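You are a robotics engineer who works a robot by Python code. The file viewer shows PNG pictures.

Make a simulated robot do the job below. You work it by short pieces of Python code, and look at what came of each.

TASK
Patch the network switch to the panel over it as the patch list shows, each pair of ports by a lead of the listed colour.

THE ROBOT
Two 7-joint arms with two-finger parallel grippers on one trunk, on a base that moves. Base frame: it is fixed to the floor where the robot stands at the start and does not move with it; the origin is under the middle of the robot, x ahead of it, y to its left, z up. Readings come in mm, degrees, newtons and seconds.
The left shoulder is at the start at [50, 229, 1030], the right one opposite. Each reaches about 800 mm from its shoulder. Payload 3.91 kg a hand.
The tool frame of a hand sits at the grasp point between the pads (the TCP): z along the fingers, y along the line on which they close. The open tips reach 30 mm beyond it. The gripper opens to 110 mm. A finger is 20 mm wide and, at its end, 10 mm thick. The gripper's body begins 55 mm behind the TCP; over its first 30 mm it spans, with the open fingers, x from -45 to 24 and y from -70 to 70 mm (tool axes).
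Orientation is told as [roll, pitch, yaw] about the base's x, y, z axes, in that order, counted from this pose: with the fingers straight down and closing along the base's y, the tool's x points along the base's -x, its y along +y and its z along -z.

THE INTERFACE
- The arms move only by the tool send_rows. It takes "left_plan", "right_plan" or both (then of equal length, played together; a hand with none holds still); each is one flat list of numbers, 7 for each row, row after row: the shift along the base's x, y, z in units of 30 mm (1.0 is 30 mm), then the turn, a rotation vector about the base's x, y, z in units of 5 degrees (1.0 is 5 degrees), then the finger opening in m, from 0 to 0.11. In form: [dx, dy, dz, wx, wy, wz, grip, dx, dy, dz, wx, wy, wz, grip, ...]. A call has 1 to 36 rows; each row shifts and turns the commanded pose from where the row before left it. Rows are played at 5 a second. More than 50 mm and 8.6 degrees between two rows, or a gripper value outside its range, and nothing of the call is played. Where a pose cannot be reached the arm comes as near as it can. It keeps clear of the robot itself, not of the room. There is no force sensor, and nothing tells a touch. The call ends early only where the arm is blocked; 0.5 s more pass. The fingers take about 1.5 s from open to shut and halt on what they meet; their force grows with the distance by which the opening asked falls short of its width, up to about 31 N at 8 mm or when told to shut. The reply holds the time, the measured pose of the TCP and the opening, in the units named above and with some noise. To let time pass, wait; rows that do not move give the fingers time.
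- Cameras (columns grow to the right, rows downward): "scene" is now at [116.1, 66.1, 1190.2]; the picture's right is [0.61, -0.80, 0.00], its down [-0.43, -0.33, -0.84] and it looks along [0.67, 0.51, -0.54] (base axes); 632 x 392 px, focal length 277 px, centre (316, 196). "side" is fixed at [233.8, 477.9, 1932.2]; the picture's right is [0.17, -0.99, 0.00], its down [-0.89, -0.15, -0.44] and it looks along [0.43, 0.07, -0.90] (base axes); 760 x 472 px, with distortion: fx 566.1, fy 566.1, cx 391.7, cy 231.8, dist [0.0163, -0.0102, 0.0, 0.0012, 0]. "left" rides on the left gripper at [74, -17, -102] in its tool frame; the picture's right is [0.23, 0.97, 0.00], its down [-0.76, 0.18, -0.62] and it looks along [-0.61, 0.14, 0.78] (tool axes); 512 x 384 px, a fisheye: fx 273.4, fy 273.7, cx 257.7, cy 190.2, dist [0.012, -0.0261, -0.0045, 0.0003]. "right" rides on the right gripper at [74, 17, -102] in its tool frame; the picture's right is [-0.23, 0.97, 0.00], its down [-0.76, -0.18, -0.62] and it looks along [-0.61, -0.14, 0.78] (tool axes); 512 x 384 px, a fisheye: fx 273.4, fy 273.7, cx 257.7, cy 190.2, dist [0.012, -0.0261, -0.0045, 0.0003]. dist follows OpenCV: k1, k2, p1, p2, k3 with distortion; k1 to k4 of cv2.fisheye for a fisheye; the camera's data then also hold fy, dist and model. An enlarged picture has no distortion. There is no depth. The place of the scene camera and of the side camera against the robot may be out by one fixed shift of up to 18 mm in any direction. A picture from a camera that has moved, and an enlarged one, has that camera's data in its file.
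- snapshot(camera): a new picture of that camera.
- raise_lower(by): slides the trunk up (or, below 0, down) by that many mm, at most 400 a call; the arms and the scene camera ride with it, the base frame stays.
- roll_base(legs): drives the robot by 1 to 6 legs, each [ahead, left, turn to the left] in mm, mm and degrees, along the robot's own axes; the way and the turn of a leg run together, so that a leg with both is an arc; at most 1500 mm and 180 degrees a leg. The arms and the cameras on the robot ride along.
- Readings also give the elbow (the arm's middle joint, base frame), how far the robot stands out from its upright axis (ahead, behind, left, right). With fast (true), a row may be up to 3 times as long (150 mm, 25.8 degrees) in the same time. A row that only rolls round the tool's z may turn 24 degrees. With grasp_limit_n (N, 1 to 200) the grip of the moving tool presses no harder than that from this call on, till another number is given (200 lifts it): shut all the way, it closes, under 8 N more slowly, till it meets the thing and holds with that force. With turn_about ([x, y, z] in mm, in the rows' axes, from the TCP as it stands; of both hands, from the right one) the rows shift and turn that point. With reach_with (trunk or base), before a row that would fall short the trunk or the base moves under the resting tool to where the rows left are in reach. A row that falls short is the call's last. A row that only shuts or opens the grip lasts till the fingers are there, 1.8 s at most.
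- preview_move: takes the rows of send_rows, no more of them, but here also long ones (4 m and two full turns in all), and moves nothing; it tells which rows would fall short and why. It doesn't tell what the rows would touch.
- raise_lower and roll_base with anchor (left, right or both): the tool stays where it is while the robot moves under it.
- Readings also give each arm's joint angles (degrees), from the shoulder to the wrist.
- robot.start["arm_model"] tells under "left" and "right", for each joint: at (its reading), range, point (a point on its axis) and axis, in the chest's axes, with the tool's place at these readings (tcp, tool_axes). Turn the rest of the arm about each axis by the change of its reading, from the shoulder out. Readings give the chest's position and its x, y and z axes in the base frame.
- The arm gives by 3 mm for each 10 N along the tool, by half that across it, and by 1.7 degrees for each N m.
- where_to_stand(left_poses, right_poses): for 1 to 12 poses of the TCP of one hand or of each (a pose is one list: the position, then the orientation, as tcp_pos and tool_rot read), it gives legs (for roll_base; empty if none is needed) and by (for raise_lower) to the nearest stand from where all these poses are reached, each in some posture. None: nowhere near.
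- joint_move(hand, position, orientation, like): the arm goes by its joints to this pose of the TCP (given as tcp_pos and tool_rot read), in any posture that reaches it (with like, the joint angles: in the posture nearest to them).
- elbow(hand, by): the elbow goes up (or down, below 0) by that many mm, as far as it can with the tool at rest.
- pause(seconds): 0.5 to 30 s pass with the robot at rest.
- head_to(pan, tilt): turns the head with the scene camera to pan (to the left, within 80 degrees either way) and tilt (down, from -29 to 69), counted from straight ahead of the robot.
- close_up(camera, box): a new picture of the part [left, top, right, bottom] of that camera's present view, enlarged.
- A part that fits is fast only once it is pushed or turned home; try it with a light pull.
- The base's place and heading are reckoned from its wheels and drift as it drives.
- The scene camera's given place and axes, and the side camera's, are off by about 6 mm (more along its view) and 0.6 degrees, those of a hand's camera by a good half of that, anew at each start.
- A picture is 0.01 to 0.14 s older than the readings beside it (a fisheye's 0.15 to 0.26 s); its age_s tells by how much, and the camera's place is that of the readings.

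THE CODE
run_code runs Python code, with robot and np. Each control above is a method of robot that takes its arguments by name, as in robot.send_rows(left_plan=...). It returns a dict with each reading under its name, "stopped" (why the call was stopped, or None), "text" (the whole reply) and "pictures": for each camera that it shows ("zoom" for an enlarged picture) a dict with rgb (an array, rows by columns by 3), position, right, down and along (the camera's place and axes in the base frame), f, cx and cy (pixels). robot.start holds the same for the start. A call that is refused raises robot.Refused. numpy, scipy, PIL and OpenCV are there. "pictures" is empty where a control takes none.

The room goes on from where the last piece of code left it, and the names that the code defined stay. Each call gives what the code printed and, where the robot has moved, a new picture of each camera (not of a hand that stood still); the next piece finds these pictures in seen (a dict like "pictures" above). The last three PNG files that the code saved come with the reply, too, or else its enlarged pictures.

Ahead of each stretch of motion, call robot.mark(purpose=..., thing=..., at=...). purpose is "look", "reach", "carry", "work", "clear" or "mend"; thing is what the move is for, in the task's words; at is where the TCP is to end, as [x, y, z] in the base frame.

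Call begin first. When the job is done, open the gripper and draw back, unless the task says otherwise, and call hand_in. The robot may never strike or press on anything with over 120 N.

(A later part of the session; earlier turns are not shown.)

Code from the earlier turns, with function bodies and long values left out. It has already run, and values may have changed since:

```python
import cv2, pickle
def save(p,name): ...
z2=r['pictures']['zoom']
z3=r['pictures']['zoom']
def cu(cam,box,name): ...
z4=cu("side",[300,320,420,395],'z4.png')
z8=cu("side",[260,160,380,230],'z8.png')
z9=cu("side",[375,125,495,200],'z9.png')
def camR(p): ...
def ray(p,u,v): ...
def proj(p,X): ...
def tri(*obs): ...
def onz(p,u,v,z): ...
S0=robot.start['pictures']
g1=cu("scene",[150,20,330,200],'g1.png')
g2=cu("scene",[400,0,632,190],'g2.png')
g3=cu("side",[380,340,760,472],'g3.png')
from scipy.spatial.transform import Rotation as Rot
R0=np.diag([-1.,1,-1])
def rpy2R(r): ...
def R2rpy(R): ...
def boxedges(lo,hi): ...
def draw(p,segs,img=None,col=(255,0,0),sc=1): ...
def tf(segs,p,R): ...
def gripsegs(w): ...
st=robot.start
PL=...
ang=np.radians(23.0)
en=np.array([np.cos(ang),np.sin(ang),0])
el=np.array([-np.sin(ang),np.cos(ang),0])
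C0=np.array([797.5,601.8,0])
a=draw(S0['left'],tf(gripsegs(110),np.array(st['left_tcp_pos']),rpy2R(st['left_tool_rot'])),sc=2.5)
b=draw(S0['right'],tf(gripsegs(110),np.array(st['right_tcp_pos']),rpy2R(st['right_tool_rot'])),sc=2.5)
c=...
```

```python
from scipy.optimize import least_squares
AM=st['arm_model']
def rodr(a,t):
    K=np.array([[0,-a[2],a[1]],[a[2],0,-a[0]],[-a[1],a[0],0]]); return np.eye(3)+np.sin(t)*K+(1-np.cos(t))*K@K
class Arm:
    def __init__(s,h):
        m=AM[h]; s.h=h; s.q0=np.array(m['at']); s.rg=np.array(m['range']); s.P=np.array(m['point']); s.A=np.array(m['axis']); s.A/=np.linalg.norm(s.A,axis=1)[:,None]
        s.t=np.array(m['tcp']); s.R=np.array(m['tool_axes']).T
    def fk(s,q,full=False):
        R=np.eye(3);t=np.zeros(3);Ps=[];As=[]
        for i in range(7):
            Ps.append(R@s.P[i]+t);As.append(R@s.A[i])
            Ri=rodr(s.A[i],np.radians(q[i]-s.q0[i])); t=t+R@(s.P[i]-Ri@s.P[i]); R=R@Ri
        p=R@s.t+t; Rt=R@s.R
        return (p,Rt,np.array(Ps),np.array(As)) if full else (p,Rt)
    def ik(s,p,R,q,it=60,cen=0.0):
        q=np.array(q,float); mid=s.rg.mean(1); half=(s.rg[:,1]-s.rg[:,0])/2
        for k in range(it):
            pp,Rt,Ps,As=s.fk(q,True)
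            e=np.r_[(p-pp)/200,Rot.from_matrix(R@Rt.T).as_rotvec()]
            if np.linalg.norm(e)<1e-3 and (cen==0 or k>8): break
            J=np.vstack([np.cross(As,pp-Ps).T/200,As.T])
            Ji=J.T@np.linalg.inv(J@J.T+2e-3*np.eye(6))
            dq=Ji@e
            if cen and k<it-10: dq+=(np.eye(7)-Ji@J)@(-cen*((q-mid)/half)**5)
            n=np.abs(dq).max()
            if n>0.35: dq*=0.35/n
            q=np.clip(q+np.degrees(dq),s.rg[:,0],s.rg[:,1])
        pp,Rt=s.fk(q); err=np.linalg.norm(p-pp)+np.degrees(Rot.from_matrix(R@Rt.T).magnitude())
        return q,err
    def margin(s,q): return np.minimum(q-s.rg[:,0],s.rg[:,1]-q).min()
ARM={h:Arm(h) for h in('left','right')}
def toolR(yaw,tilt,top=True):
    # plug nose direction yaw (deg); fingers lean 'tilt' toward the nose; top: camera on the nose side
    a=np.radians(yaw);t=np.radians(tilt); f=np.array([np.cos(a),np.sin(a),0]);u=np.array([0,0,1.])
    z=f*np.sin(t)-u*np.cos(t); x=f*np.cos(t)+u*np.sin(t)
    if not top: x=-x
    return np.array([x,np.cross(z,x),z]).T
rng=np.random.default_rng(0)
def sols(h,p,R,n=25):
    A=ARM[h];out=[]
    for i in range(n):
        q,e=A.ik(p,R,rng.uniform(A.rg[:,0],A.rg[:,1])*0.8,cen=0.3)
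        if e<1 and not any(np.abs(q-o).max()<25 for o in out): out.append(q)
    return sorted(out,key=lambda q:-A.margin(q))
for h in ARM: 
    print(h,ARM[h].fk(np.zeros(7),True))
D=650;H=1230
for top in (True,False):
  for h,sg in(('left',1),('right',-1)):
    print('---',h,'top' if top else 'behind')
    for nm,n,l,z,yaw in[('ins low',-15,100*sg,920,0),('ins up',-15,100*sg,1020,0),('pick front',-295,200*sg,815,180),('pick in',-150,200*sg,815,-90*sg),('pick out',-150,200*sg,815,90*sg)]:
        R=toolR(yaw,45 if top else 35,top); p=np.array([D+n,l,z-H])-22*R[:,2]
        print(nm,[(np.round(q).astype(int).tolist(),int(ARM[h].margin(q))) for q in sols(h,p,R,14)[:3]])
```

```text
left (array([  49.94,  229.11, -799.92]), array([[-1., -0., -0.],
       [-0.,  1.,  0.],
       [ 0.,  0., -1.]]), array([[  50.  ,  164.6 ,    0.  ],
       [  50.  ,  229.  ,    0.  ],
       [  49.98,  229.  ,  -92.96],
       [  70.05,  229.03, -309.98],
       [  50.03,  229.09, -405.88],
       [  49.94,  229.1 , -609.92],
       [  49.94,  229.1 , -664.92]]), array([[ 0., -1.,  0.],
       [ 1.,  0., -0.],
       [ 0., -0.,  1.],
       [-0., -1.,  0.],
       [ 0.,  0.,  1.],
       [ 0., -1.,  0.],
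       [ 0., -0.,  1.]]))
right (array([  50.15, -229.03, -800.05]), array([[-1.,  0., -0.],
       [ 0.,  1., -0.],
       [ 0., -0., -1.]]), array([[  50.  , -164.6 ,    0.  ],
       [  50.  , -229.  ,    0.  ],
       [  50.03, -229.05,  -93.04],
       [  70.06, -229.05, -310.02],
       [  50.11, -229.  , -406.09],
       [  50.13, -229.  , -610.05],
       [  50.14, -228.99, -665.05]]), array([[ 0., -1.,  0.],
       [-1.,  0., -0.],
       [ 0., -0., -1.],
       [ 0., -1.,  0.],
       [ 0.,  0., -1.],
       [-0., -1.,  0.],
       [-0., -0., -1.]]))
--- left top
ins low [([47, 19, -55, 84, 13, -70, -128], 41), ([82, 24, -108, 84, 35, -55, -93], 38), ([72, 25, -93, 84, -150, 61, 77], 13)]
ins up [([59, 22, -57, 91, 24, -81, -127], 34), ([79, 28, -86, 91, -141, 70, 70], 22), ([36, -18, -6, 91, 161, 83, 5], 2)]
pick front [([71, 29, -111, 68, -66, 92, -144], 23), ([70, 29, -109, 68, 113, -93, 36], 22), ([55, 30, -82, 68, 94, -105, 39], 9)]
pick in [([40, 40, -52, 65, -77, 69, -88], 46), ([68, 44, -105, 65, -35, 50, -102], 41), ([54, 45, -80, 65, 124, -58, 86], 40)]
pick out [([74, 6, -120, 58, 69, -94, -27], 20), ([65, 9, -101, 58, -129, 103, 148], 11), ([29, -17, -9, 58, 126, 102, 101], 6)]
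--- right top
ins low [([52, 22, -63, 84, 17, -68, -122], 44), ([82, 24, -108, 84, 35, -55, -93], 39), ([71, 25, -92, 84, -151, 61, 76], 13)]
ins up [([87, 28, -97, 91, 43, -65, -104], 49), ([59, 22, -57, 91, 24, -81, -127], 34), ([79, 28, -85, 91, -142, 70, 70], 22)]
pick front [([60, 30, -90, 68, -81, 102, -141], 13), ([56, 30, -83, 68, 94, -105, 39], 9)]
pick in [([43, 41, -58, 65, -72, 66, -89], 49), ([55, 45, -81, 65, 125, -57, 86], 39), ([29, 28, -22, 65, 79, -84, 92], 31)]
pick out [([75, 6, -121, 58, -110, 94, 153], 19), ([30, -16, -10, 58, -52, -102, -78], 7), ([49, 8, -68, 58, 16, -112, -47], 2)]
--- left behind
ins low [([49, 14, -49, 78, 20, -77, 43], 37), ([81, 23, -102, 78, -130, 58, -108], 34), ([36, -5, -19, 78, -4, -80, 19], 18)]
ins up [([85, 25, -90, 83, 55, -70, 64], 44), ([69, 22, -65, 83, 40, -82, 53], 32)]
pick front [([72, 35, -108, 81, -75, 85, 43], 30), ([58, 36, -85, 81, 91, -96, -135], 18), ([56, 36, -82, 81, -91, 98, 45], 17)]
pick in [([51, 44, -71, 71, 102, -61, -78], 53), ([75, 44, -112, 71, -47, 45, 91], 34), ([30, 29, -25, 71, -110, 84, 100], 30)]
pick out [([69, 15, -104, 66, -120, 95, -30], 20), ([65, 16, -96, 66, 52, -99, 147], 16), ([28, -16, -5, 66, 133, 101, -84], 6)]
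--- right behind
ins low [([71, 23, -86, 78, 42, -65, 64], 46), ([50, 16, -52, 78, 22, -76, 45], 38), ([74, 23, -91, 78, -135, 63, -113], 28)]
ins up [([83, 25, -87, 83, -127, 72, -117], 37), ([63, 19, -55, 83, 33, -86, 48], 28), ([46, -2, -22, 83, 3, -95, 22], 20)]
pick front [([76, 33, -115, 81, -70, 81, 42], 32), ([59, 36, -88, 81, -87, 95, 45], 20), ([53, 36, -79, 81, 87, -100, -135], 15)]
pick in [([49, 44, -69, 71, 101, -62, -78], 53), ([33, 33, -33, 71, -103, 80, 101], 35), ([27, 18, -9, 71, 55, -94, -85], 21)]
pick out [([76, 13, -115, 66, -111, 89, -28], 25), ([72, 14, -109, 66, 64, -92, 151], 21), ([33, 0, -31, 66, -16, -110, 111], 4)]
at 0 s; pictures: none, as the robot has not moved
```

```python
import time
picks={'Y1':('left',-288,378,177),'G1':('left',23,366,49),'Y2':('left',-152,287,96),'Y3L':('left',-205,178,78),'Y3R':('right',-205,178,78),'P1':('left',-272,181,164),'G2L':('left',-291,70,177),'G2R':('right',-291,35,177),
'P2L':('left',-179,-151,-79),'P2R':('right',-179,-151,-79),'G3':('right',-298,-202,179),'Y4':('right',-127,-270,-46),'P3':('right',-299,-393,176)}
ins={'1':('left',185,920),'A':('left',185,1020),'8L':('left',-50,920),'KL':('left',-118,1020),'6R':('right',17,920),'FR':('right',17,1020)}
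seeds=[[70,25,-100,84,35,-55,-93],[70,29,-110,68,-66,92,-140],[68,44,-105,65,-35,50,-102],[74,6,-120,58,69,-94,-27],[70,29,-109,68,113,-93,36]]
def best(h,p,R):
    A=ARM[h];b=(-99,None)
    for s_ in seeds:
        q,e=A.ik(p,R,s_,it=40,cen=0.3)
        if e<1 and A.margin(q)>b[0]: b=(A.margin(q),q)
    return b
t0=time.time()
for D in (580,620,660):
  for H in (1130,1180,1230):
    o=[]
    for k,(h,n,l,yaw) in picks.items():
        R=toolR(yaw,45); o.append('%s:%d'%(k,best(h,np.array([D+n,l,815-H])-22*R[:,2],R)[0]))
    for k,(h,l,z) in ins.items():
        R=toolR(0,45); o.append('%s:%d'%(k,best(h,np.array([D-15,l,z-H])-22*R[:,2],R)[0]))
    print(D,H,' '.join(o))
print(time.time()-t0)
```

```text
580 1130 Y1:10 G1:39 Y2:12 Y3L:14 Y3R:26 P1:16 G2L:25 G2R:28 P2L:22 P2R:13 G3:21 Y4:21 P3:14 1:31 A:30 8L:29 KL:16 6R:34 FR:34
580 1180 Y1:16 G1:40 Y2:15 Y3L:14 Y3R:25 P1:18 G2L:26 G2R:27 P2L:20 P2R:14 G3:24 Y4:22 P3:17 1:34 A:30 8L:28 KL:17 6R:34 FR:33
580 1230 Y1:19 G1:45 Y2:18 Y3L:15 Y3R:23 P1:21 G2L:27 G2R:26 P2L:18 P2R:15 G3:27 Y4:25 P3:20 1:38 A:31 8L:28 KL:16 6R:33 FR:34
620 1130 Y1:9 G1:40 Y2:13 Y3L:14 Y3R:21 P1:13 G2L:20 G2R:25 P2L:11 P2R:13 G3:18 Y4:24 P3:12 1:41 A:40 8L:27 KL:14 6R:33 FR:33
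620 1180 Y1:13 G1:45 Y2:16 Y3L:15 Y3R:19 P1:15 G2L:22 G2R:24 P2L:12 P2R:14 G3:21 Y4:26 P3:14 1:43 A:40 8L:26 KL:14 6R:32 FR:33
620 1230 Y1:17 G1:51 Y2:19 Y3L:16 Y3R:17 P1:18 G2L:23 G2R:21 P2L:12 P2R:16 G3:24 Y4:29 P3:18 1:47 A:41 8L:25 KL:14 6R:31 FR:33
660 1130 Y1:7 G1:45 Y2:14 Y3L:14 Y3R:28 P1:10 G2L:16 G2R:21 P2L:31 P2R:14 G3:15 Y4:28 P3:10 1:51 A:48 8L:24 KL:10 6R:30 FR:30
660 1180 Y1:11 G1:44 Y2:17 Y3L:15 Y3R:27 P1:12 G2L:18 G2R:19 P2L:27 P2R:15 G3:18 Y4:30 P3:11 1:52 A:50 8L:23 KL:10 6R:29 FR:30
660 1230 Y1:14 G1:30 Y2:21 Y3L:17 Y3R:25 P1:15 G2L:19 G2R:13 P2L:26 P2R:18 G3:20 Y4:34 P3:14 1:51 A:51 8L:21 KL:10 6R:27 FR:30
16.678197145462036
at 0 s; pictures: none, as the robot has not moved
```

```python
p1=cu("side",[280,222,400,300],'p1.png')
p2=cu("side",[325,270,445,345],'p2.png')
p3=cu("side",[450,225,570,300],'p3.png')
```

```text
at 0 s; pictures: p1.png, p2.png, p3.png
```

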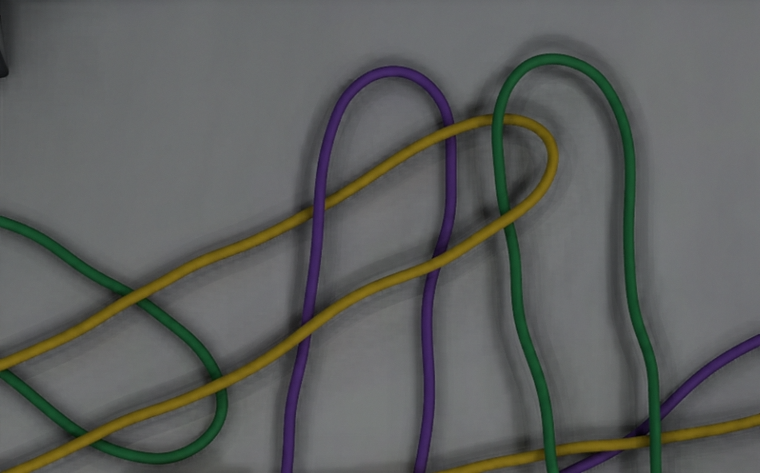

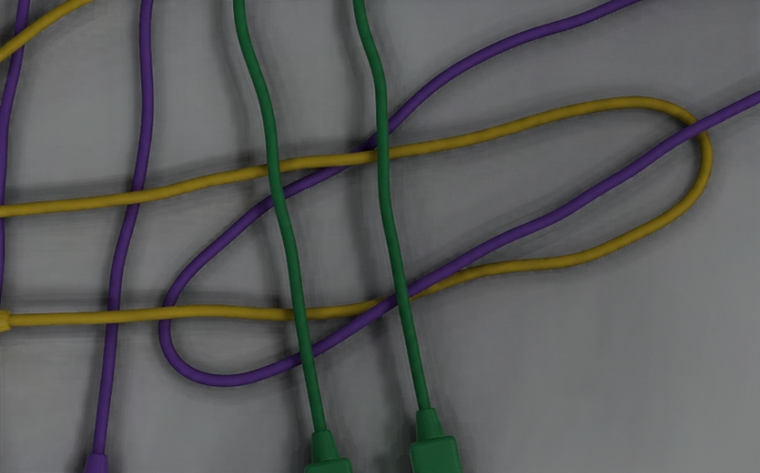

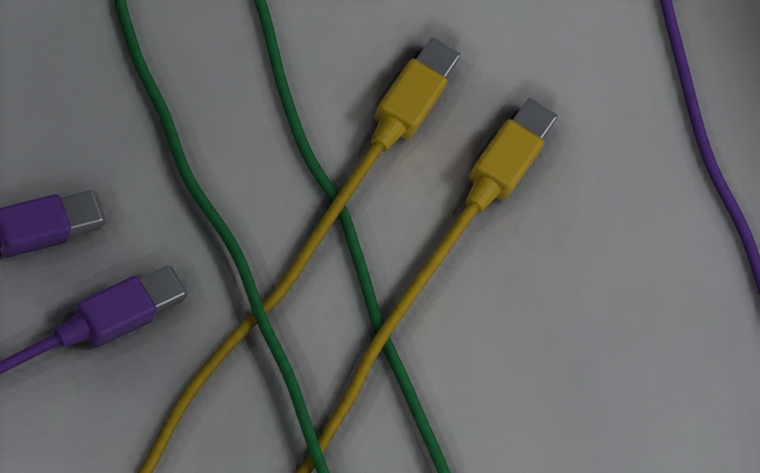

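```python
robot.mark(purpose="reach",thing="purple lead",at=[676,123,830])
r=robot.raise_lower(by=200); print(r['text'])
r=robot.roll_base(legs=[[275.6,308,23]]); print(r['text'])
r=robot.head_to(pan=0,tilt=48); print(r['text'])
```

```text
clock: 2.9
left_tcp_pos: [357.8, 378.2, 1190.5]
left_tool_rot: [0.0, 0.2, 0.0]
left_grip_width: 109.7
left_joint angles: [99.4, 77.7, -71.1, 112.0, 103.4, -115.1, 37.7]
left_elbow: [130.9, 527.6, 1249.2]
right_tcp_pos: [408.6, 84.3, 1296.7]
right_tool_rot: [0.0, -0.1, 0.0]
right_grip_width: 110.1
right_joint angles: [115.8, -5.5, -74.3, 63.4, -71.3, 112.1, -103.8]
right_elbow: [325.9, -178.4, 1365.9]
trunk travel left (down, up): [-450.0, 53.0]
robot x, y, heading: [1.1, -2.7, 0.0]
stands out: [453.0, 295.0, 592.0, 295.0]
chest position: [-1.1, -0.2, 1229.2]
chest axes: [[1.0, 0.0, -0.0002], [0.0, 1.0, -0.0001], [0.0002, 0.0001, 1.0]]
head pan, tilt: [37.3, 33.0]
clock: 6.5
left_tcp_pos: [382.3, 845.9, 1190.8]
left_tool_rot: [0.0, 0.0, 23.6]
left_grip_width: 109.7
left_joint angles: [99.5, 77.6, -71.1, 112.0, 103.4, -115.2, 37.7]
left_elbow: [118.2, 891.3, 1248.0]
right_tcp_pos: [547.1, 595.6, 1297.2]
right_tool_rot: [-0.1, 0.0, 23.7]
right_grip_width: 110.1
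right_joint angles: [115.9, -5.5, -74.3, 63.3, -71.3, 112.2, -103.9]
right_elbow: [576.6, 320.7, 1366.9]
trunk travel left (down, up): [-449.0, 54.0]
robot x, y, heading: [204.0, 350.5, 23.6]
stands out: [453.0, 295.0, 592.0, 295.0]
chest position: [208.0, 355.9, 1228.6]
chest axes: [[0.9156, 0.402, -0.0001], [-0.402, 0.9156, -0.0002], [0.0, 0.0003, 1.0]]
head pan, tilt: [37.3, 33.0]
clock: 7.9
left_tcp_pos: [382.4, 845.8, 1191.0]
left_tool_rot: [0.0, 0.0, 23.6]
left_grip_width: 109.7
left_joint angles: [99.5, 77.6, -71.1, 112.0, 103.4, -115.2, 37.7]
left_elbow: [118.2, 891.3, 1248.0]
right_tcp_pos: [547.2, 595.6, 1297.3]
right_tool_rot: [-0.1, 0.0, 23.7]
right_grip_width: 110.1
right_joint angles: [115.9, -5.5, -74.3, 63.3, -71.3, 112.2, -103.9]
right_elbow: [576.6, 320.7, 1366.9]
trunk travel left (down, up): [-449.0, 54.0]
robot x, y, heading: [204.0, 350.7, 23.6]
stands out: [453.0, 295.0, 592.0, 295.0]
chest position: [208.0, 355.8, 1228.6]
chest axes: [[0.9156, 0.4021, 0.0], [-0.4021, 0.9156, 0.0], [0.0, 0.0, 1.0]]
head pan, tilt: [0.1, 47.9]
at 8 s; pictures: scene, right, left, side
```

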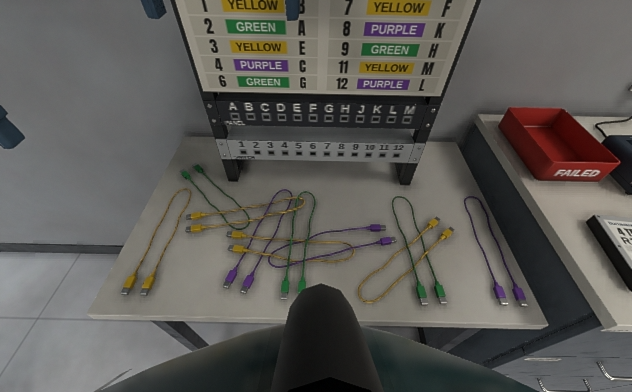

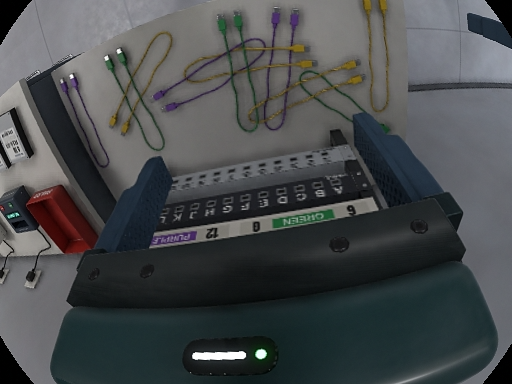

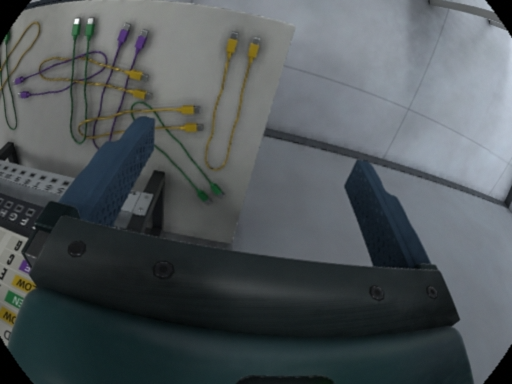

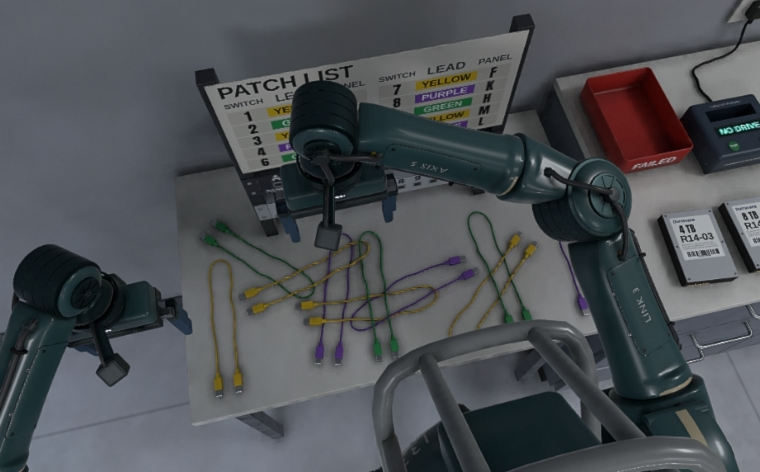

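```python
for i in range(5):
    r=robot.snapshot(camera="right"); p=r['pictures']['right']
    print(r.get('clock'),r.get('right_tcp_pos'),r.get('right_tool_rot'),p['position'],p['along']*100)
print(r['text']); print(r.keys())
h1=cu("scene",[222,98,327,163],'h1.png')
h2=cu("scene",[320,98,425,163],'h2.png')
h3=cu("right",[270,140,355,204],'h3.png')
print({a:b for a,b in h3.items() if a!='rgb'})
```

```text
None None None [ 472.   582.3 1399.8] [ 61.31  11.4  -78.17]
None None None [ 472.   582.3 1399.8] [ 61.31  11.4  -78.17]
None None None [ 472.   582.3 1399.8] [ 61.31  11.4  -78.17]
None None None [ 472.   582.3 1399.8] [ 61.31  11.4  -78.17]
None None None [ 472.   582.3 1399.8] [ 61.31  11.4  -78.17]
taken
dict_keys(['stopped', 'text', 'taken', 'pictures'])
{'position': array([ 472. ,  582.3, 1399.8]), 'right': array([-0.18,  0.98, -0.  ]), 'down': array([0.77, 0.14, 0.62]), 'along': array([ 0.61,  0.11, -0.78]), 'f': 1547.5, 'cx': -69.7, 'cy': 364.9, 'age_s': 0.218}
at 8 s; pictures: h1.png, h2.png, h3.png
```

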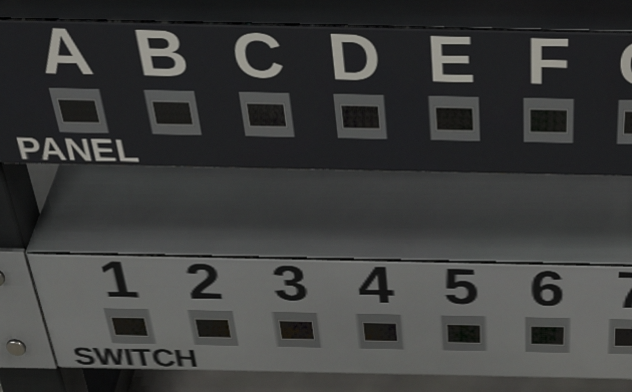

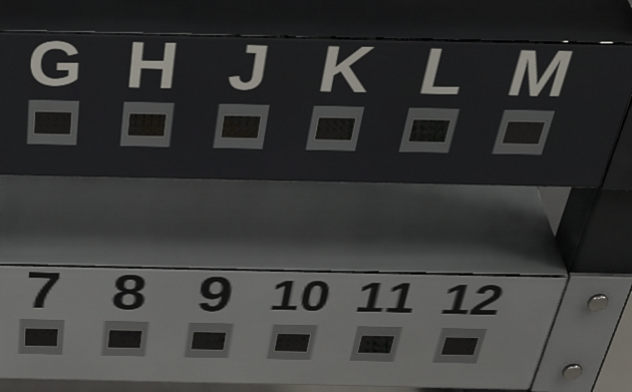

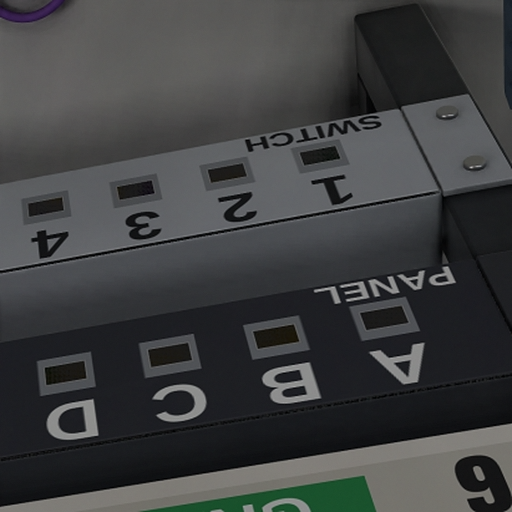

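```python
RK=dict(c=np.array([797.5,601.8,970.]),yaw=23.1,pitch=33.7,sp=99.)
def rkaxes(rk=None):
    rk=rk or RK; a=np.radians(rk['yaw']); return np.array([np.cos(a),np.sin(a),0]),np.array([-np.sin(a),np.cos(a),0]),np.array([0,0,1.])
PN=[str(i) for i in range(1,13)]+list('ABCDEFGHJKLM')
def port(name,rk=None):
    rk=rk or RK; k=PN.index(name); n,l,u=rkaxes(rk)
    return rk['c']+l*(5.5-k%12)*rk['pitch']+u*(k//12-0.5)*rk['sp']
def rectify(p,c,ax,ay,hw,hh,res):
    xs=np.arange(-hw,hw+res/2,res); ys=np.arange(-hh,hh+res/2,res)
    X=c+xs[None,:,None]*ax+ys[:,None,None]*ay
    q=proj(p,X.reshape(-1,3)).reshape(len(ys),len(xs),2).astype(np.float32)
    return cv2.remap(np.ascontiguousarray(p['rgb']),q[...,0],q[...,1],cv2.INTER_LINEAR)
n_,l_,u_=rkaxes()
h4=cu("right",[200,140,285,215],'h4.png')
h5=cu("right",[150,150,235,225],'h5.png')
ims=[rectify(p,RK['c'],-l_,-u_,220,85,0.4) for p in (h1,h2,h3,h4)]
save(np.vstack(ims[:2]),'a.png'); save(np.vstack(ims[2:]),'b.png')
```

```text
at 8 s; pictures: h5.png, a.png, b.png
```

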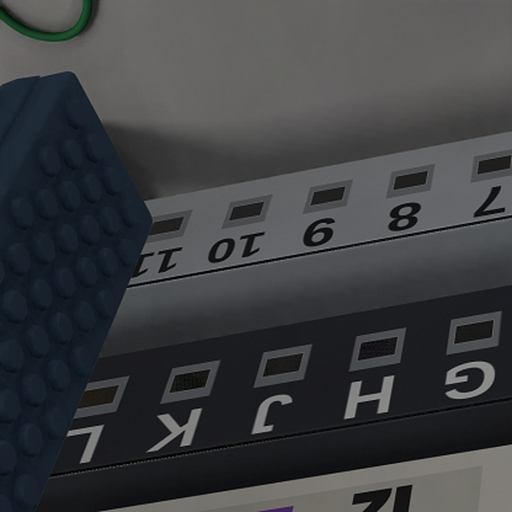

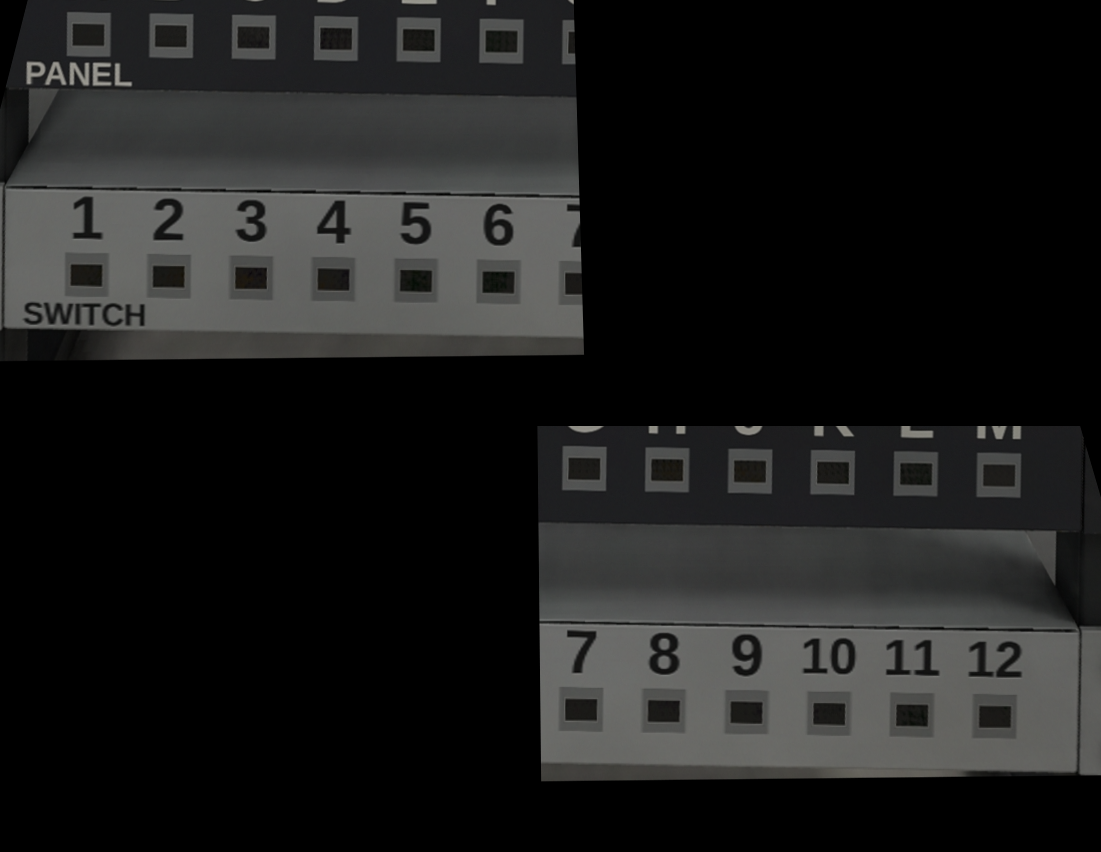

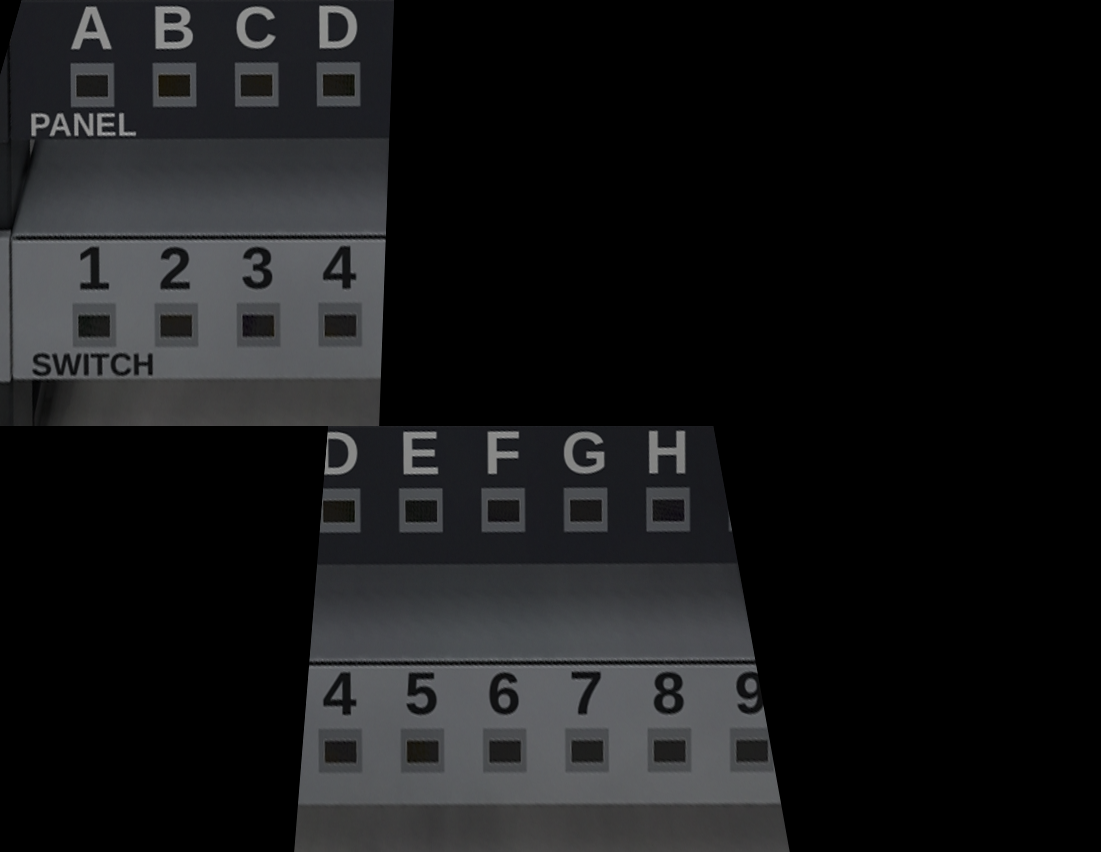

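```python
def tmpl(row,res=0.1,h=11.):
    xs=np.arange(-h,h+res/2,res);X,Y=np.meshgrid(xs,xs)
    T=np.full(X.shape,100. if row==0 else 33.); T[(abs(X)<8.7)&(abs(Y)<8.7)]=80; T[(abs(X)<6.4)&(abs(Y)<4.4)]=28
    return cv2.GaussianBlur(T.astype(np.float32),(0,0),3)
TM=[tmpl(0),tmpl(1)]
def findport(p,name,off=np.zeros(3),srch=6.,thr=0.85):
    n,l,u=rkaxes(); c=port(name)+off; res=0.1
    H,W=p['rgb'].shape[:2]
    if (c-p['position'])@p['along']<20: return None
    q=proj(p,c)[0]
    if not(0<q[0]<W and 0<q[1]<H): return None
    im=rectify(p,c,-l,-u,11+srch,11+srch,res).astype(np.float32).mean(2)
    M=cv2.matchTemplate(im,TM[PN.index(name)//12],cv2.TM_CCOEFF_NORMED)
    _,mx,_,(x,y)=cv2.minMaxLoc(M)
    if mx<thr or x in(0,M.shape[1]-1) or y in(0,M.shape[0]-1): return None
    sx=x+0.5*(M[y,x-1]-M[y,x+1])/(M[y,x-1]-2*M[y,x]+M[y,x+1]); sy=y+0.5*(M[y-1,x]-M[y+1,x])/(M[y-1,x]-2*M[y,x]+M[y+1,x])
    dx=(sx-(M.shape[1]-1)/2)*res; dy=(sy-(M.shape[0]-1)/2)*res
    X=c-l*dx-u*dy
    qq=proj(p,[X+a*10*l+b*10*u for a in(-1,1) for b in(-1,1)])
    if qq.min()<0 or qq[:,0].max()>W-1 or qq[:,1].max()>H-1: return None
    return proj(p,X)[0],mx,(round(dx,2),round(dy,2))
def findports(p,off=np.zeros(3),srch=6.,thr=0.85,verbose=False):
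    o={}
    for nm in PN:
        r=findport(p,nm,off,srch,thr)
        if r is not None:
            o[nm]=r[0]
            if verbose: print(nm,'%.2f'%r[1],r[2],end='; ')
    if verbose: print()
    return o
RK.update(pitch=33.2,sp=96.5)
hl=cu("left",[0,150,85,235],'hl.png')
OB={}
for nm,p,off in[('h1',h1,[0,0,22]),('h2',h2,[0,0,22]),('h3',h3,[0,0,0]),('h4',h4,[0,0,0]),('h5',h5,[0,0,0]),('hl',hl,[0,0,0]),('z8',z8,[0,0,14]),('z9',z9,[0,0,14])]:
    print(nm); OB[nm]=findports(p,np.array(off,float),srch=12,verbose=True)
```

```text
h1
1 0.99 (np.float32(-3.03), np.float32(-1.43)); 2 0.99 (np.float32(-3.35), np.float32(-0.87)); 3 0.99 (np.float32(-3.59), np.float32(-0.28)); 4 0.99 (np.float32(-3.83), np.float32(0.28)); 5 0.99 (np.float32(-4.08), np.float32(0.84)); 6 0.99 (np.float32(-4.29), np.float32(1.39)); A 0.98 (np.float32(-2.19), np.float32(-1.14)); B 0.98 (np.float32(-2.39), np.float32(-0.59)); C 0.98 (np.float32(-2.59), np.float32(-0.06)); D 0.98 (np.float32(-2.83), np.float32(0.46)); E 0.98 (np.float32(-2.94), np.float32(0.99)); F 0.98 (np.float32(-3.08), np.float32(1.53)); 
h2
7 0.99 (np.float32(-4.38), np.float32(1.97)); 8 0.99 (np.float32(-4.52), np.float32(2.53)); 9 0.99 (np.float32(-4.64), np.float32(3.09)); 10 0.99 (np.float32(-4.76), np.float32(3.65)); 11 0.99 (np.float32(-4.78), np.float32(4.23)); 12 0.99 (np.float32(-4.85), np.float32(4.79)); G 0.98 (np.float32(-3.1), np.float32(2.05)); H 0.98 (np.float32(-3.18), np.float32(2.58)); J 0.98 (np.float32(-3.21), np.float32(3.11)); K 0.98 (np.float32(-3.31), np.float32(3.64)); L 0.98 (np.float32(-3.3), np.float32(4.19)); M 0.98 (np.float32(-3.26), np.float32(4.7)); 
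h3
1 0.99 (np.float32(0.02), np.float32(-3.16)); 2 0.99 (np.float32(-0.34), np.float32(-3.17)); 3 0.99 (np.float32(-0.69), np.float32(-3.21)); 4 0.99 (np.float32(-1.09), np.float32(-3.29)); A 0.97 (np.float32(-0.72), np.float32(-2.82)); B 0.98 (np.float32(-1.06), np.float32(-2.88)); C 0.98 (np.float32(-1.38), np.float32(-2.99)); D 0.98 (np.float32(-1.78), np.float32(-3.09)); 
h4
4 0.99 (np.float32(-1.02), np.float32(-3.21)); 5 0.99 (np.float32(-1.4), np.float32(-3.28)); 6 0.99 (np.float32(-1.66), np.float32(-3.34)); 7 0.99 (np.float32(-1.92), np.float32(-3.43)); 8 0.99 (np.float32(-2.18), np.float32(-3.5)); E 0.98 (np.float32(-2.02), np.float32(-3.1)); F 0.98 (np.float32(-2.29), np.float32(-3.2)); G 0.98 (np.float32(-2.52), np.float32(-3.31)); H 0.97 (np.float32(-2.75), np.float32(-3.41)); 
h5
8 0.99 (np.float32(-2.39), np.float32(-3.75)); 9 0.99 (np.float32(-2.6), np.float32(-3.83)); 10 0.99 (np.float32(-2.81), np.float32(-3.91)); G 0.98 (np.float32(-2.73), np.float32(-3.61)); H 0.98 (np.float32(-2.93), np.float32(-3.71)); J 0.98 (np.float32(-3.08), np.float32(-3.83)); K 0.97 (np.float32(-3.37), np.float32(-3.93)); 
hl
5 0.99 (np.float32(-5.9), np.float32(-0.26)); 6 0.99 (np.float32(-5.57), np.float32(-0.07)); 7 0.99 (np.float32(-5.22), np.float32(0.08)); 8 0.99 (np.float32(-4.83), np.float32(0.23)); 9 0.99 (np.float32(-4.43), np.float32(0.44)); 10 0.99 (np.float32(-3.98), np.float32(0.58)); 11 0.98 (np.float32(-3.51), np.float32(0.78)); F 0.97 (np.float32(-5.71), np.float32(-1.62)); G 0.97 (np.float32(-5.33), np.float32(-1.49)); H 0.97 (np.float32(-4.94), np.float32(-1.37)); 
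z8
1 0.99 (np.float32(-3.61), np.float32(-0.9)); 2 0.99 (np.float32(-3.43), np.float32(-0.27)); 3 0.99 (np.float32(-3.2), np.float32(0.35)); 4 0.99 (np.float32(-3.03), np.float32(0.97)); 5 0.99 (np.float32(-2.73), np.float32(1.57)); 6 0.98 (np.float32(-2.42), np.float32(2.18)); A 0.96 (np.float32(-3.6), np.float32(-2.32)); B 0.96 (np.float32(-3.39), np.float32(-1.74)); C 0.96 (np.float32(-3.17), np.float32(-1.19)); D 0.96 (np.float32(-3.03), np.float32(-0.64)); E 0.96 (np.float32(-2.67), np.float32(-0.09)); F 0.96 (np.float32(-2.35), np.float32(0.47)); 
z9
7 0.99 (np.float32(-2.05), np.float32(2.94)); 8 0.99 (np.float32(-1.64), np.float32(3.55)); 9 0.99 (np.float32(-1.2), np.float32(4.16)); 10 0.99 (np.float32(-0.73), np.float32(4.77)); 11 0.99 (np.float32(-0.19), np.float32(5.37)); 12 0.99 (np.float32(0.38), np.float32(5.99)); G 0.96 (np.float32(-1.96), np.float32(1.1)); H 0.96 (np.float32(-1.57), np.float32(1.65)); J 0.96 (np.float32(-1.05), np.float32(2.21)); K 0.95 (np.float32(-0.67), np.float32(2.75)); L 0.95 (np.float32(-0.13), np.float32(3.29)); M 0.95 (np.float32(0.49), np.float32(3.83));
at 8 s; pictures: hl.png
```

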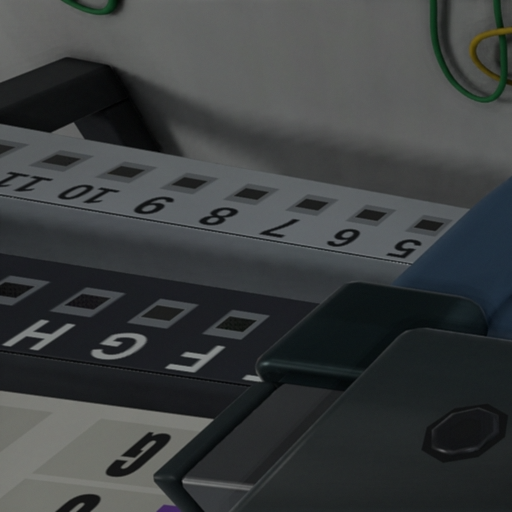

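```python
CAL={c:np.zeros(6) for c in('scene','side','left','right')}   # offset in camera axes: mm, deg
def corr(p,o):
    R=camR(p); q=dict(p); q['position']=np.array(p['position'],float)+R@o[:3]
    R2=R@Rot.from_rotvec(np.radians(o[3:])).as_matrix(); q['right'],q['down'],q['along']=R2.T
    return q
VIEWS=[]  # (cam, pic, obs)
for cam,ps in[('scene',['h1','h2']),('right',['h3','h4','h5']),('left',['hl']),('side',['z8','z9'])]:
    for nm in ps: VIEWS.append((cam,globals()[nm],OB[nm]))
cams=list(CAL)
def ba0():
    def unpack(x): return dict(c=x[:3],yaw=x[3],pitch=x[4],sp=x[5]),{c:x[6+6*i:12+6*i] for i,c in enumerate(cams)}
    def res(x):
        rk,cal=unpack(x);r=[]
        for cam,p,ob in VIEWS:
            q=proj(corr(p,cal[cam]),[port(k,rk) for k in ob]); r.append((q-np.array(list(ob.values()))).ravel()/0.3)
        for c in cams: r.append(cal[c]/(np.r_[[12]*3,[0.6]*3] if c in('scene','side') else np.r_[[2]*3,[0.3]*3]))
        return np.concatenate(r)
    x0=np.r_[RK['c'],RK['yaw'],RK['pitch'],RK['sp'],np.concatenate([CAL[c] for c in cams])]
    s=least_squares(res,x0); rk,cal=unpack(s.x); print('rms',np.sqrt(np.mean(s.fun**2))*0.3); print(rk,cal); print('sd',np.sqrt(np.diag(np.linalg.inv(s.jac.T@s.jac)))[:6])
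    return rk,cal
rk,cal=ba0(); RK.update(rk); CAL.update(cal)
q1=cu("scene",[470,265,575,330],'q1.png'); q2=cu("right",[30,45,115,130],'q2.png'); q3=cu("side",[530,255,656,333],'q3.png')
```

```text
rms 0.12243310392309267
{'c': array([801.7 , 605.97, 964.49]), 'yaw': np.float64(22.846042888094242), 'pitch': np.float64(33.70776207024641), 'sp': np.float64(99.07485559952502)} {'scene': array([-2.62,  8.59,  9.39, -0.65,  0.47, -0.53]), 'side': array([ 1.69,  2.27, 11.55, -0.06, -0.11, -0.32]), 'left': array([-0.42, -0.75,  2.44, -0.01,  0.1 , -0.04]), 'right': array([-0.06,  1.05, -3.06,  0.2 ,  0.22,  0.3 ])}
sd [3.85 2.02 3.8  0.19 0.3  0.88]
at 8 s; pictures: q1.png, q2.png, q3.png
```

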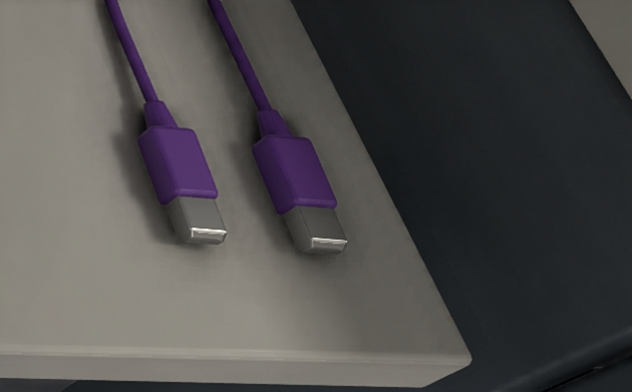

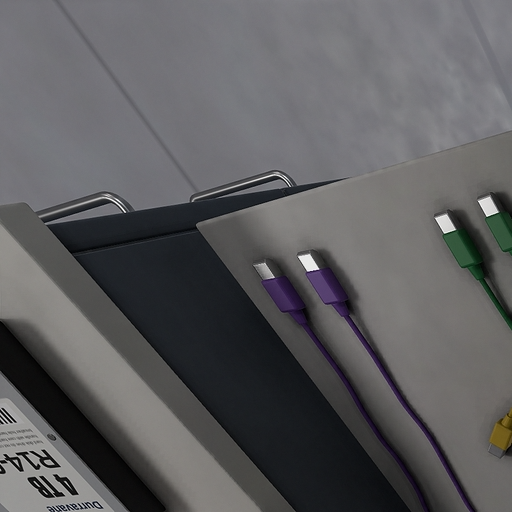

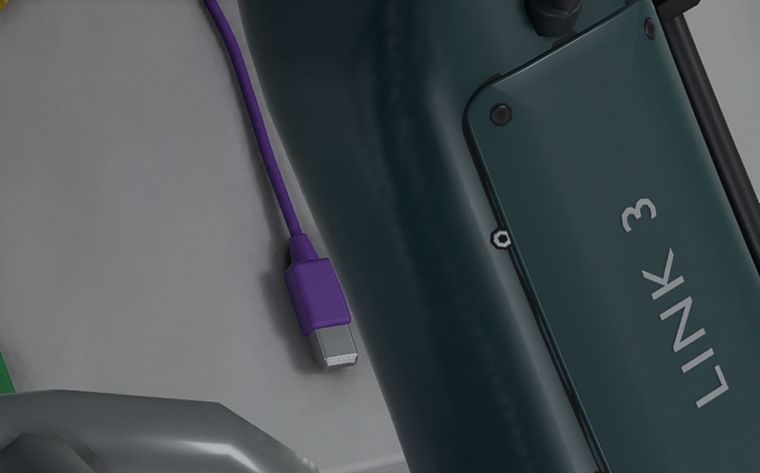

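```python
DIM=dict(L=26.,W=16.,H=12.,r=1.5,Ln=14.,Wn=12.,Hn=8.,Lb=10.,rb0=4.5,rb1=3.)
_sph=np.array([[np.cos(a)*np.cos(b),np.sin(a)*np.cos(b),np.sin(b)] for a in np.radians([0,30,60,90]) for b in np.radians([0,30,60])]+[[0,0,1.]])
SG=np.array([[a,b,c] for a in(-1,1) for b in(-1,1) for c in(-1,1)],float)
def plugpts(d=None):
    d=d or DIM; h=np.array([d['L'],d['W'],d['H']])/2-d['r']
    body=np.concatenate([(h+_sph*d['r'])*s for s in SG])
    nose=SG*np.array([d['Ln'],d['Wn'],d['Hn']])/2+[d['L']/2+d['Ln']/2,0,0]
    a=np.linspace(0,2*np.pi,16,endpoint=False)
    boot=np.r_[np.c_[np.full(16,-d['L']/2),d['rb0']*np.cos(a),d['rb0']*np.sin(a)],np.c_[np.full(16,-d['L']/2-d['Lb']),d['rb1']*np.cos(a),d['rb1']*np.sin(a)]]
    return body,nose,boot
def hull(q): 
    i=cv2.convexHull(q.astype(np.float32),returnPoints=False,clockwise=False)[:,0]; return q[i]
def sdist(poly,P):
    a=poly;b=np.roll(poly,-1,0);e=b-a;L2=(e**2).sum(1)+1e-12
    v=P[:,None]-a[None];t=np.clip((v*e).sum(2)/L2,0,1);d=np.linalg.norm(v-t[...,None]*e,axis=2).min(1)
    cr=e[None,:,0]*v[...,1]-e[None,:,1]*v[...,0]; ins=(cr>=-1e-6).all(1)|(cr<=1e-6).all(1)
    return np.where(ins,-d,d)
def chroma(rgb,col):
    f=cv2.GaussianBlur(rgb.astype(np.float32),(0,0),0.7);R,G,B=f[...,0],f[...,1],f[...,2];s=f.sum(2)/3+8
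    if col=='P': return (np.minimum(R,B*0.8)-G)/s/0.36
    if col=='G': return (G-np.maximum(R,B))/s/0.55
    return (np.minimum(R,G)-B)/s/0.85
def edgepts(p,col,thr=0.45):
    m=cv2.resize(chroma(p['rgb'],col),None,fx=2,fy=2,interpolation=cv2.INTER_LINEAR)>thr
    cs,_=cv2.findContours(m.astype(np.uint8),cv2.RETR_LIST,cv2.CHAIN_APPROX_NONE)
    cs=[c[::3,0] for c in cs if len(c)>40]
    if not cs: return np.zeros((0,2))
    P=(np.concatenate(cs)+.5)/2-.5; H,W=m.shape
    return P[(P[:,0]>2)&(P[:,1]>2)&(P[:,0]<W/2-3)&(P[:,1]<H/2-3)]
def plugR(yaw,pitch=0,roll=0): return Rot.from_euler('ZYX',[yaw,-pitch,roll],degrees=True).as_matrix()
def silres(p,P,c,R,d=None):
    body,nose,boot=[hull(proj(p,c+x@R.T)) for x in plugpts(d)]
    s=np.minimum(sdist(body,P),sdist(boot,P))
    if ((p['position']-c)@R)[0]>(d or DIM)['L']/2: s=np.maximum(s,-sdist(nose,P))
    return s*np.linalg.norm(p['position']-c)/p['f']*abs((c-p['position'])@p['along']/np.linalg.norm(p['position']-c))**1.5
def drawplug(p,c,R,d=None,sc=1,img=None):
    d=d or DIM
    segs=tf(boxedges([d['L']/2,-d['Wn']/2,-d['Hn']/2],[d['L']/2+d['Ln'],d['Wn']/2,d['Hn']/2]),c,R)
    img=draw(p,segs,img=img,col=(255,0,0),sc=sc)
    b,n,bo=plugpts(d)
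    for x in(b,bo):
        q=(hull(proj(p,c+x@R.T))+.5)*sc-.5; cv2.polylines(img,[np.round(q*16).astype(np.int32)],True,(0,255,255),1,cv2.LINE_AA,4)
    return img
def fitplug(views,col,x0,free=(0,1,2,3),gates=(6,3,1.2),prior=None):
    # x = cx,cy,cz,yaw,pitch,roll
    x=np.array(x0,float);free=list(free);E=[edgepts(p,col) for p in views]
    for g in gates:
        Ps=[]
        for p,P in zip(views,E):
            q=proj(p,x[:3])[0]; P=P[np.linalg.norm(P-q,axis=1)<45*p['f']/abs((x[:3]-p['position'])@p['along'])]
            P=P[np.abs(silres(p,P,x[:3],plugR(*x[3:])))<g] if len(P) else P
            Ps.append(P[::max(1,len(P)//200)])
        def res(y):
            z=x.copy();z[free]=y
            r=[silres(p,P,z[:3],plugR(*z[3:])) for p,P in zip(views,Ps) if len(P)]
            if prior is not None: r.append((y-np.array(x0)[free])*np.array(prior))
            return np.concatenate(r)
        s=least_squares(res,x[free],loss='soft_l1',f_scale=g/8,diff_step=None,x_scale=1.0); x[free]=s.x
    return x,float(np.sqrt(np.mean(s.fun**2))),[len(P) for P in Ps]
def crop(img,p,c,half,sc=1,out=420):
    q=(proj(p,c)[0]+.5)*sc; h=half*sc*p['f']/abs((c-p['position'])@p['along'])
    M=np.array([[out/2/h,0,out/2-q[0]*out/2/h],[0,out/2/h,out/2-q[1]*out/2/h]]); return cv2.warpAffine(img,M,(out,out),flags=cv2.INTER_AREA)
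def showfit(views,x,name,half=34,d=None):
    save(np.hstack([crop(drawplug(p,x[:3],plugR(*x[3:]),d,sc=3),p,x[:3]+plugR(*x[3:])[:,0]*2,half,3) for p in views]),name)
V=[corr(q1,CAL['scene']),corr(q2,CAL['right']),corr(q3,CAL['side'])]
X,e=tri((V[0],182,164),(V[1],326,286),(V[2],320,294)); print(X,e)
for p in V: print(tri((p,*proj(p,X)[0]),(V[0],182,164))[1] if p is not V[0] else '')
for p in V:
    x,rms,n=fitplug([p],'P',[*(X-[0,0,4]),199,0,0],free=(0,1,3)); print(x,rms,n)
x,rms,n=fitplug(V,'P',[*(X-[0,0,4]),199,0,0]); print(x,rms,n); showfit(V,x,'a.png')
```

```text
[673.14 156.34 813.45] [0.64, 0.86, 0.34]

[0.32, 0.32]
[0.12, 0.12]
[675.85 155.99 809.45 199.45   0.     0.  ] 0.765393856231333 [163]
[675.39 154.94 809.45 204.15   0.     0.  ] 0.5778739882273642 [61]
[675.52 155.98 809.45 200.49   0.     0.  ] 0.8387487628622707 [134]
[675.23 156.43 809.66 199.18   0.     0.  ] 0.7216800030458301 [137, 65, 128]
at 8 s; pictures: a.png
```

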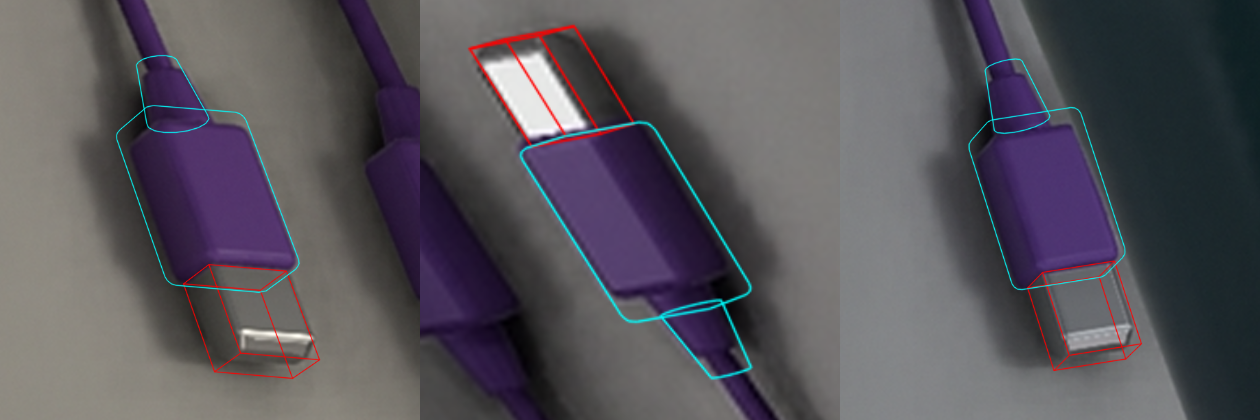

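```python
def fitdims(sets,keys,gates=(3,1.5,1.0)):
    # sets: list of (view,col,x) ; each view gets its own x,y,yaw
    d=dict(DIM); xs=[np.array(s[2],float) for s in sets]; E=[edgepts(s[0],s[1]) for s in sets]
    for g in gates:
        Ps=[]
        for (p,col,_),P,x in zip(sets,E,xs):
            q=proj(p,x[:3])[0]; P=P[np.linalg.norm(P-q,axis=1)<40*p['f']/abs((x[:3]-p['position'])@p['along'])]
            P=P[np.abs(silres(p,P,x[:3],plugR(*x[3:]),d))<g]; Ps.append(P[::max(1,len(P)//150)])
        def res(y):
            dd=dict(d);dd.update(zip(keys,y[:len(keys)]));r=[]
            for i,(s_,P) in enumerate(zip(sets,Ps)):
                z=xs[i].copy();z[[0,1,3]]=y[len(keys)+3*i:len(keys)+3*i+3]; r.append(silres(s_[0],P,z[:3],plugR(*z[3:]),dd))
            return np.concatenate(r)
        s=least_squares(res,np.r_[[d[k] for k in keys],np.concatenate([x[[0,1,3]] for x in xs])],loss='soft_l1',f_scale=g/6,max_nfev=25)
        d.update(zip(keys,s.x[:len(keys)]))
        for i in range(len(xs)): xs[i][[0,1,3]]=s.x[len(keys)+3*i:len(keys)+3*i+3]
    print('rms',np.sqrt(np.mean(s.fun**2))); return d,xs
sets=[(p,'P',x) for p in V]
ex=[(corr(p3,CAL['side']),'Y',(411,95),-23),(corr(p3,CAL['side']),'Y',(507,157),-24),(corr(p3,CAL['side']),'P',(116,310),-56),(corr(z4,CAL['side']),'P',(125,203),187),(corr(z4,CAL['side']),'G',(490,182),200),(V[0],'P',(294,175),199)]
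for p,c,uv,yw in ex: sets.append((p,c,[*onz(p,*uv,809.6),yw,0,0]))
DIM.update(L=23.5,W=15,H=11,Lb=9,rb0=4,Ln=13,Wn=11.7)
d,xs=fitdims(sets,['L','W','H','Lb','rb0','rb1']); print(d); DIM.update(d)
save(np.vstack([np.hstack([crop(drawplug(sets[i][0],xs[i][:3],plugR(*xs[i][3:]),sc=3),sets[i][0],xs[i][:3],30,3) for i in row]) for row in([0,1,2],[3,5,6])]),'a.png')
```

```text
rms 0.2565351630434414
{'L': np.float64(23.337377895500513), 'W': np.float64(14.43045074821597), 'H': np.float64(10.808308329737384), 'r': 1.5, 'Ln': 13, 'Wn': 11.7, 'Hn': 8.0, 'Lb': np.float64(22.280304570760396), 'rb0': np.float64(4.645093230356545), 'rb1': np.float64(0.7862973768700187)}
at 8 s; pictures: a.png
```

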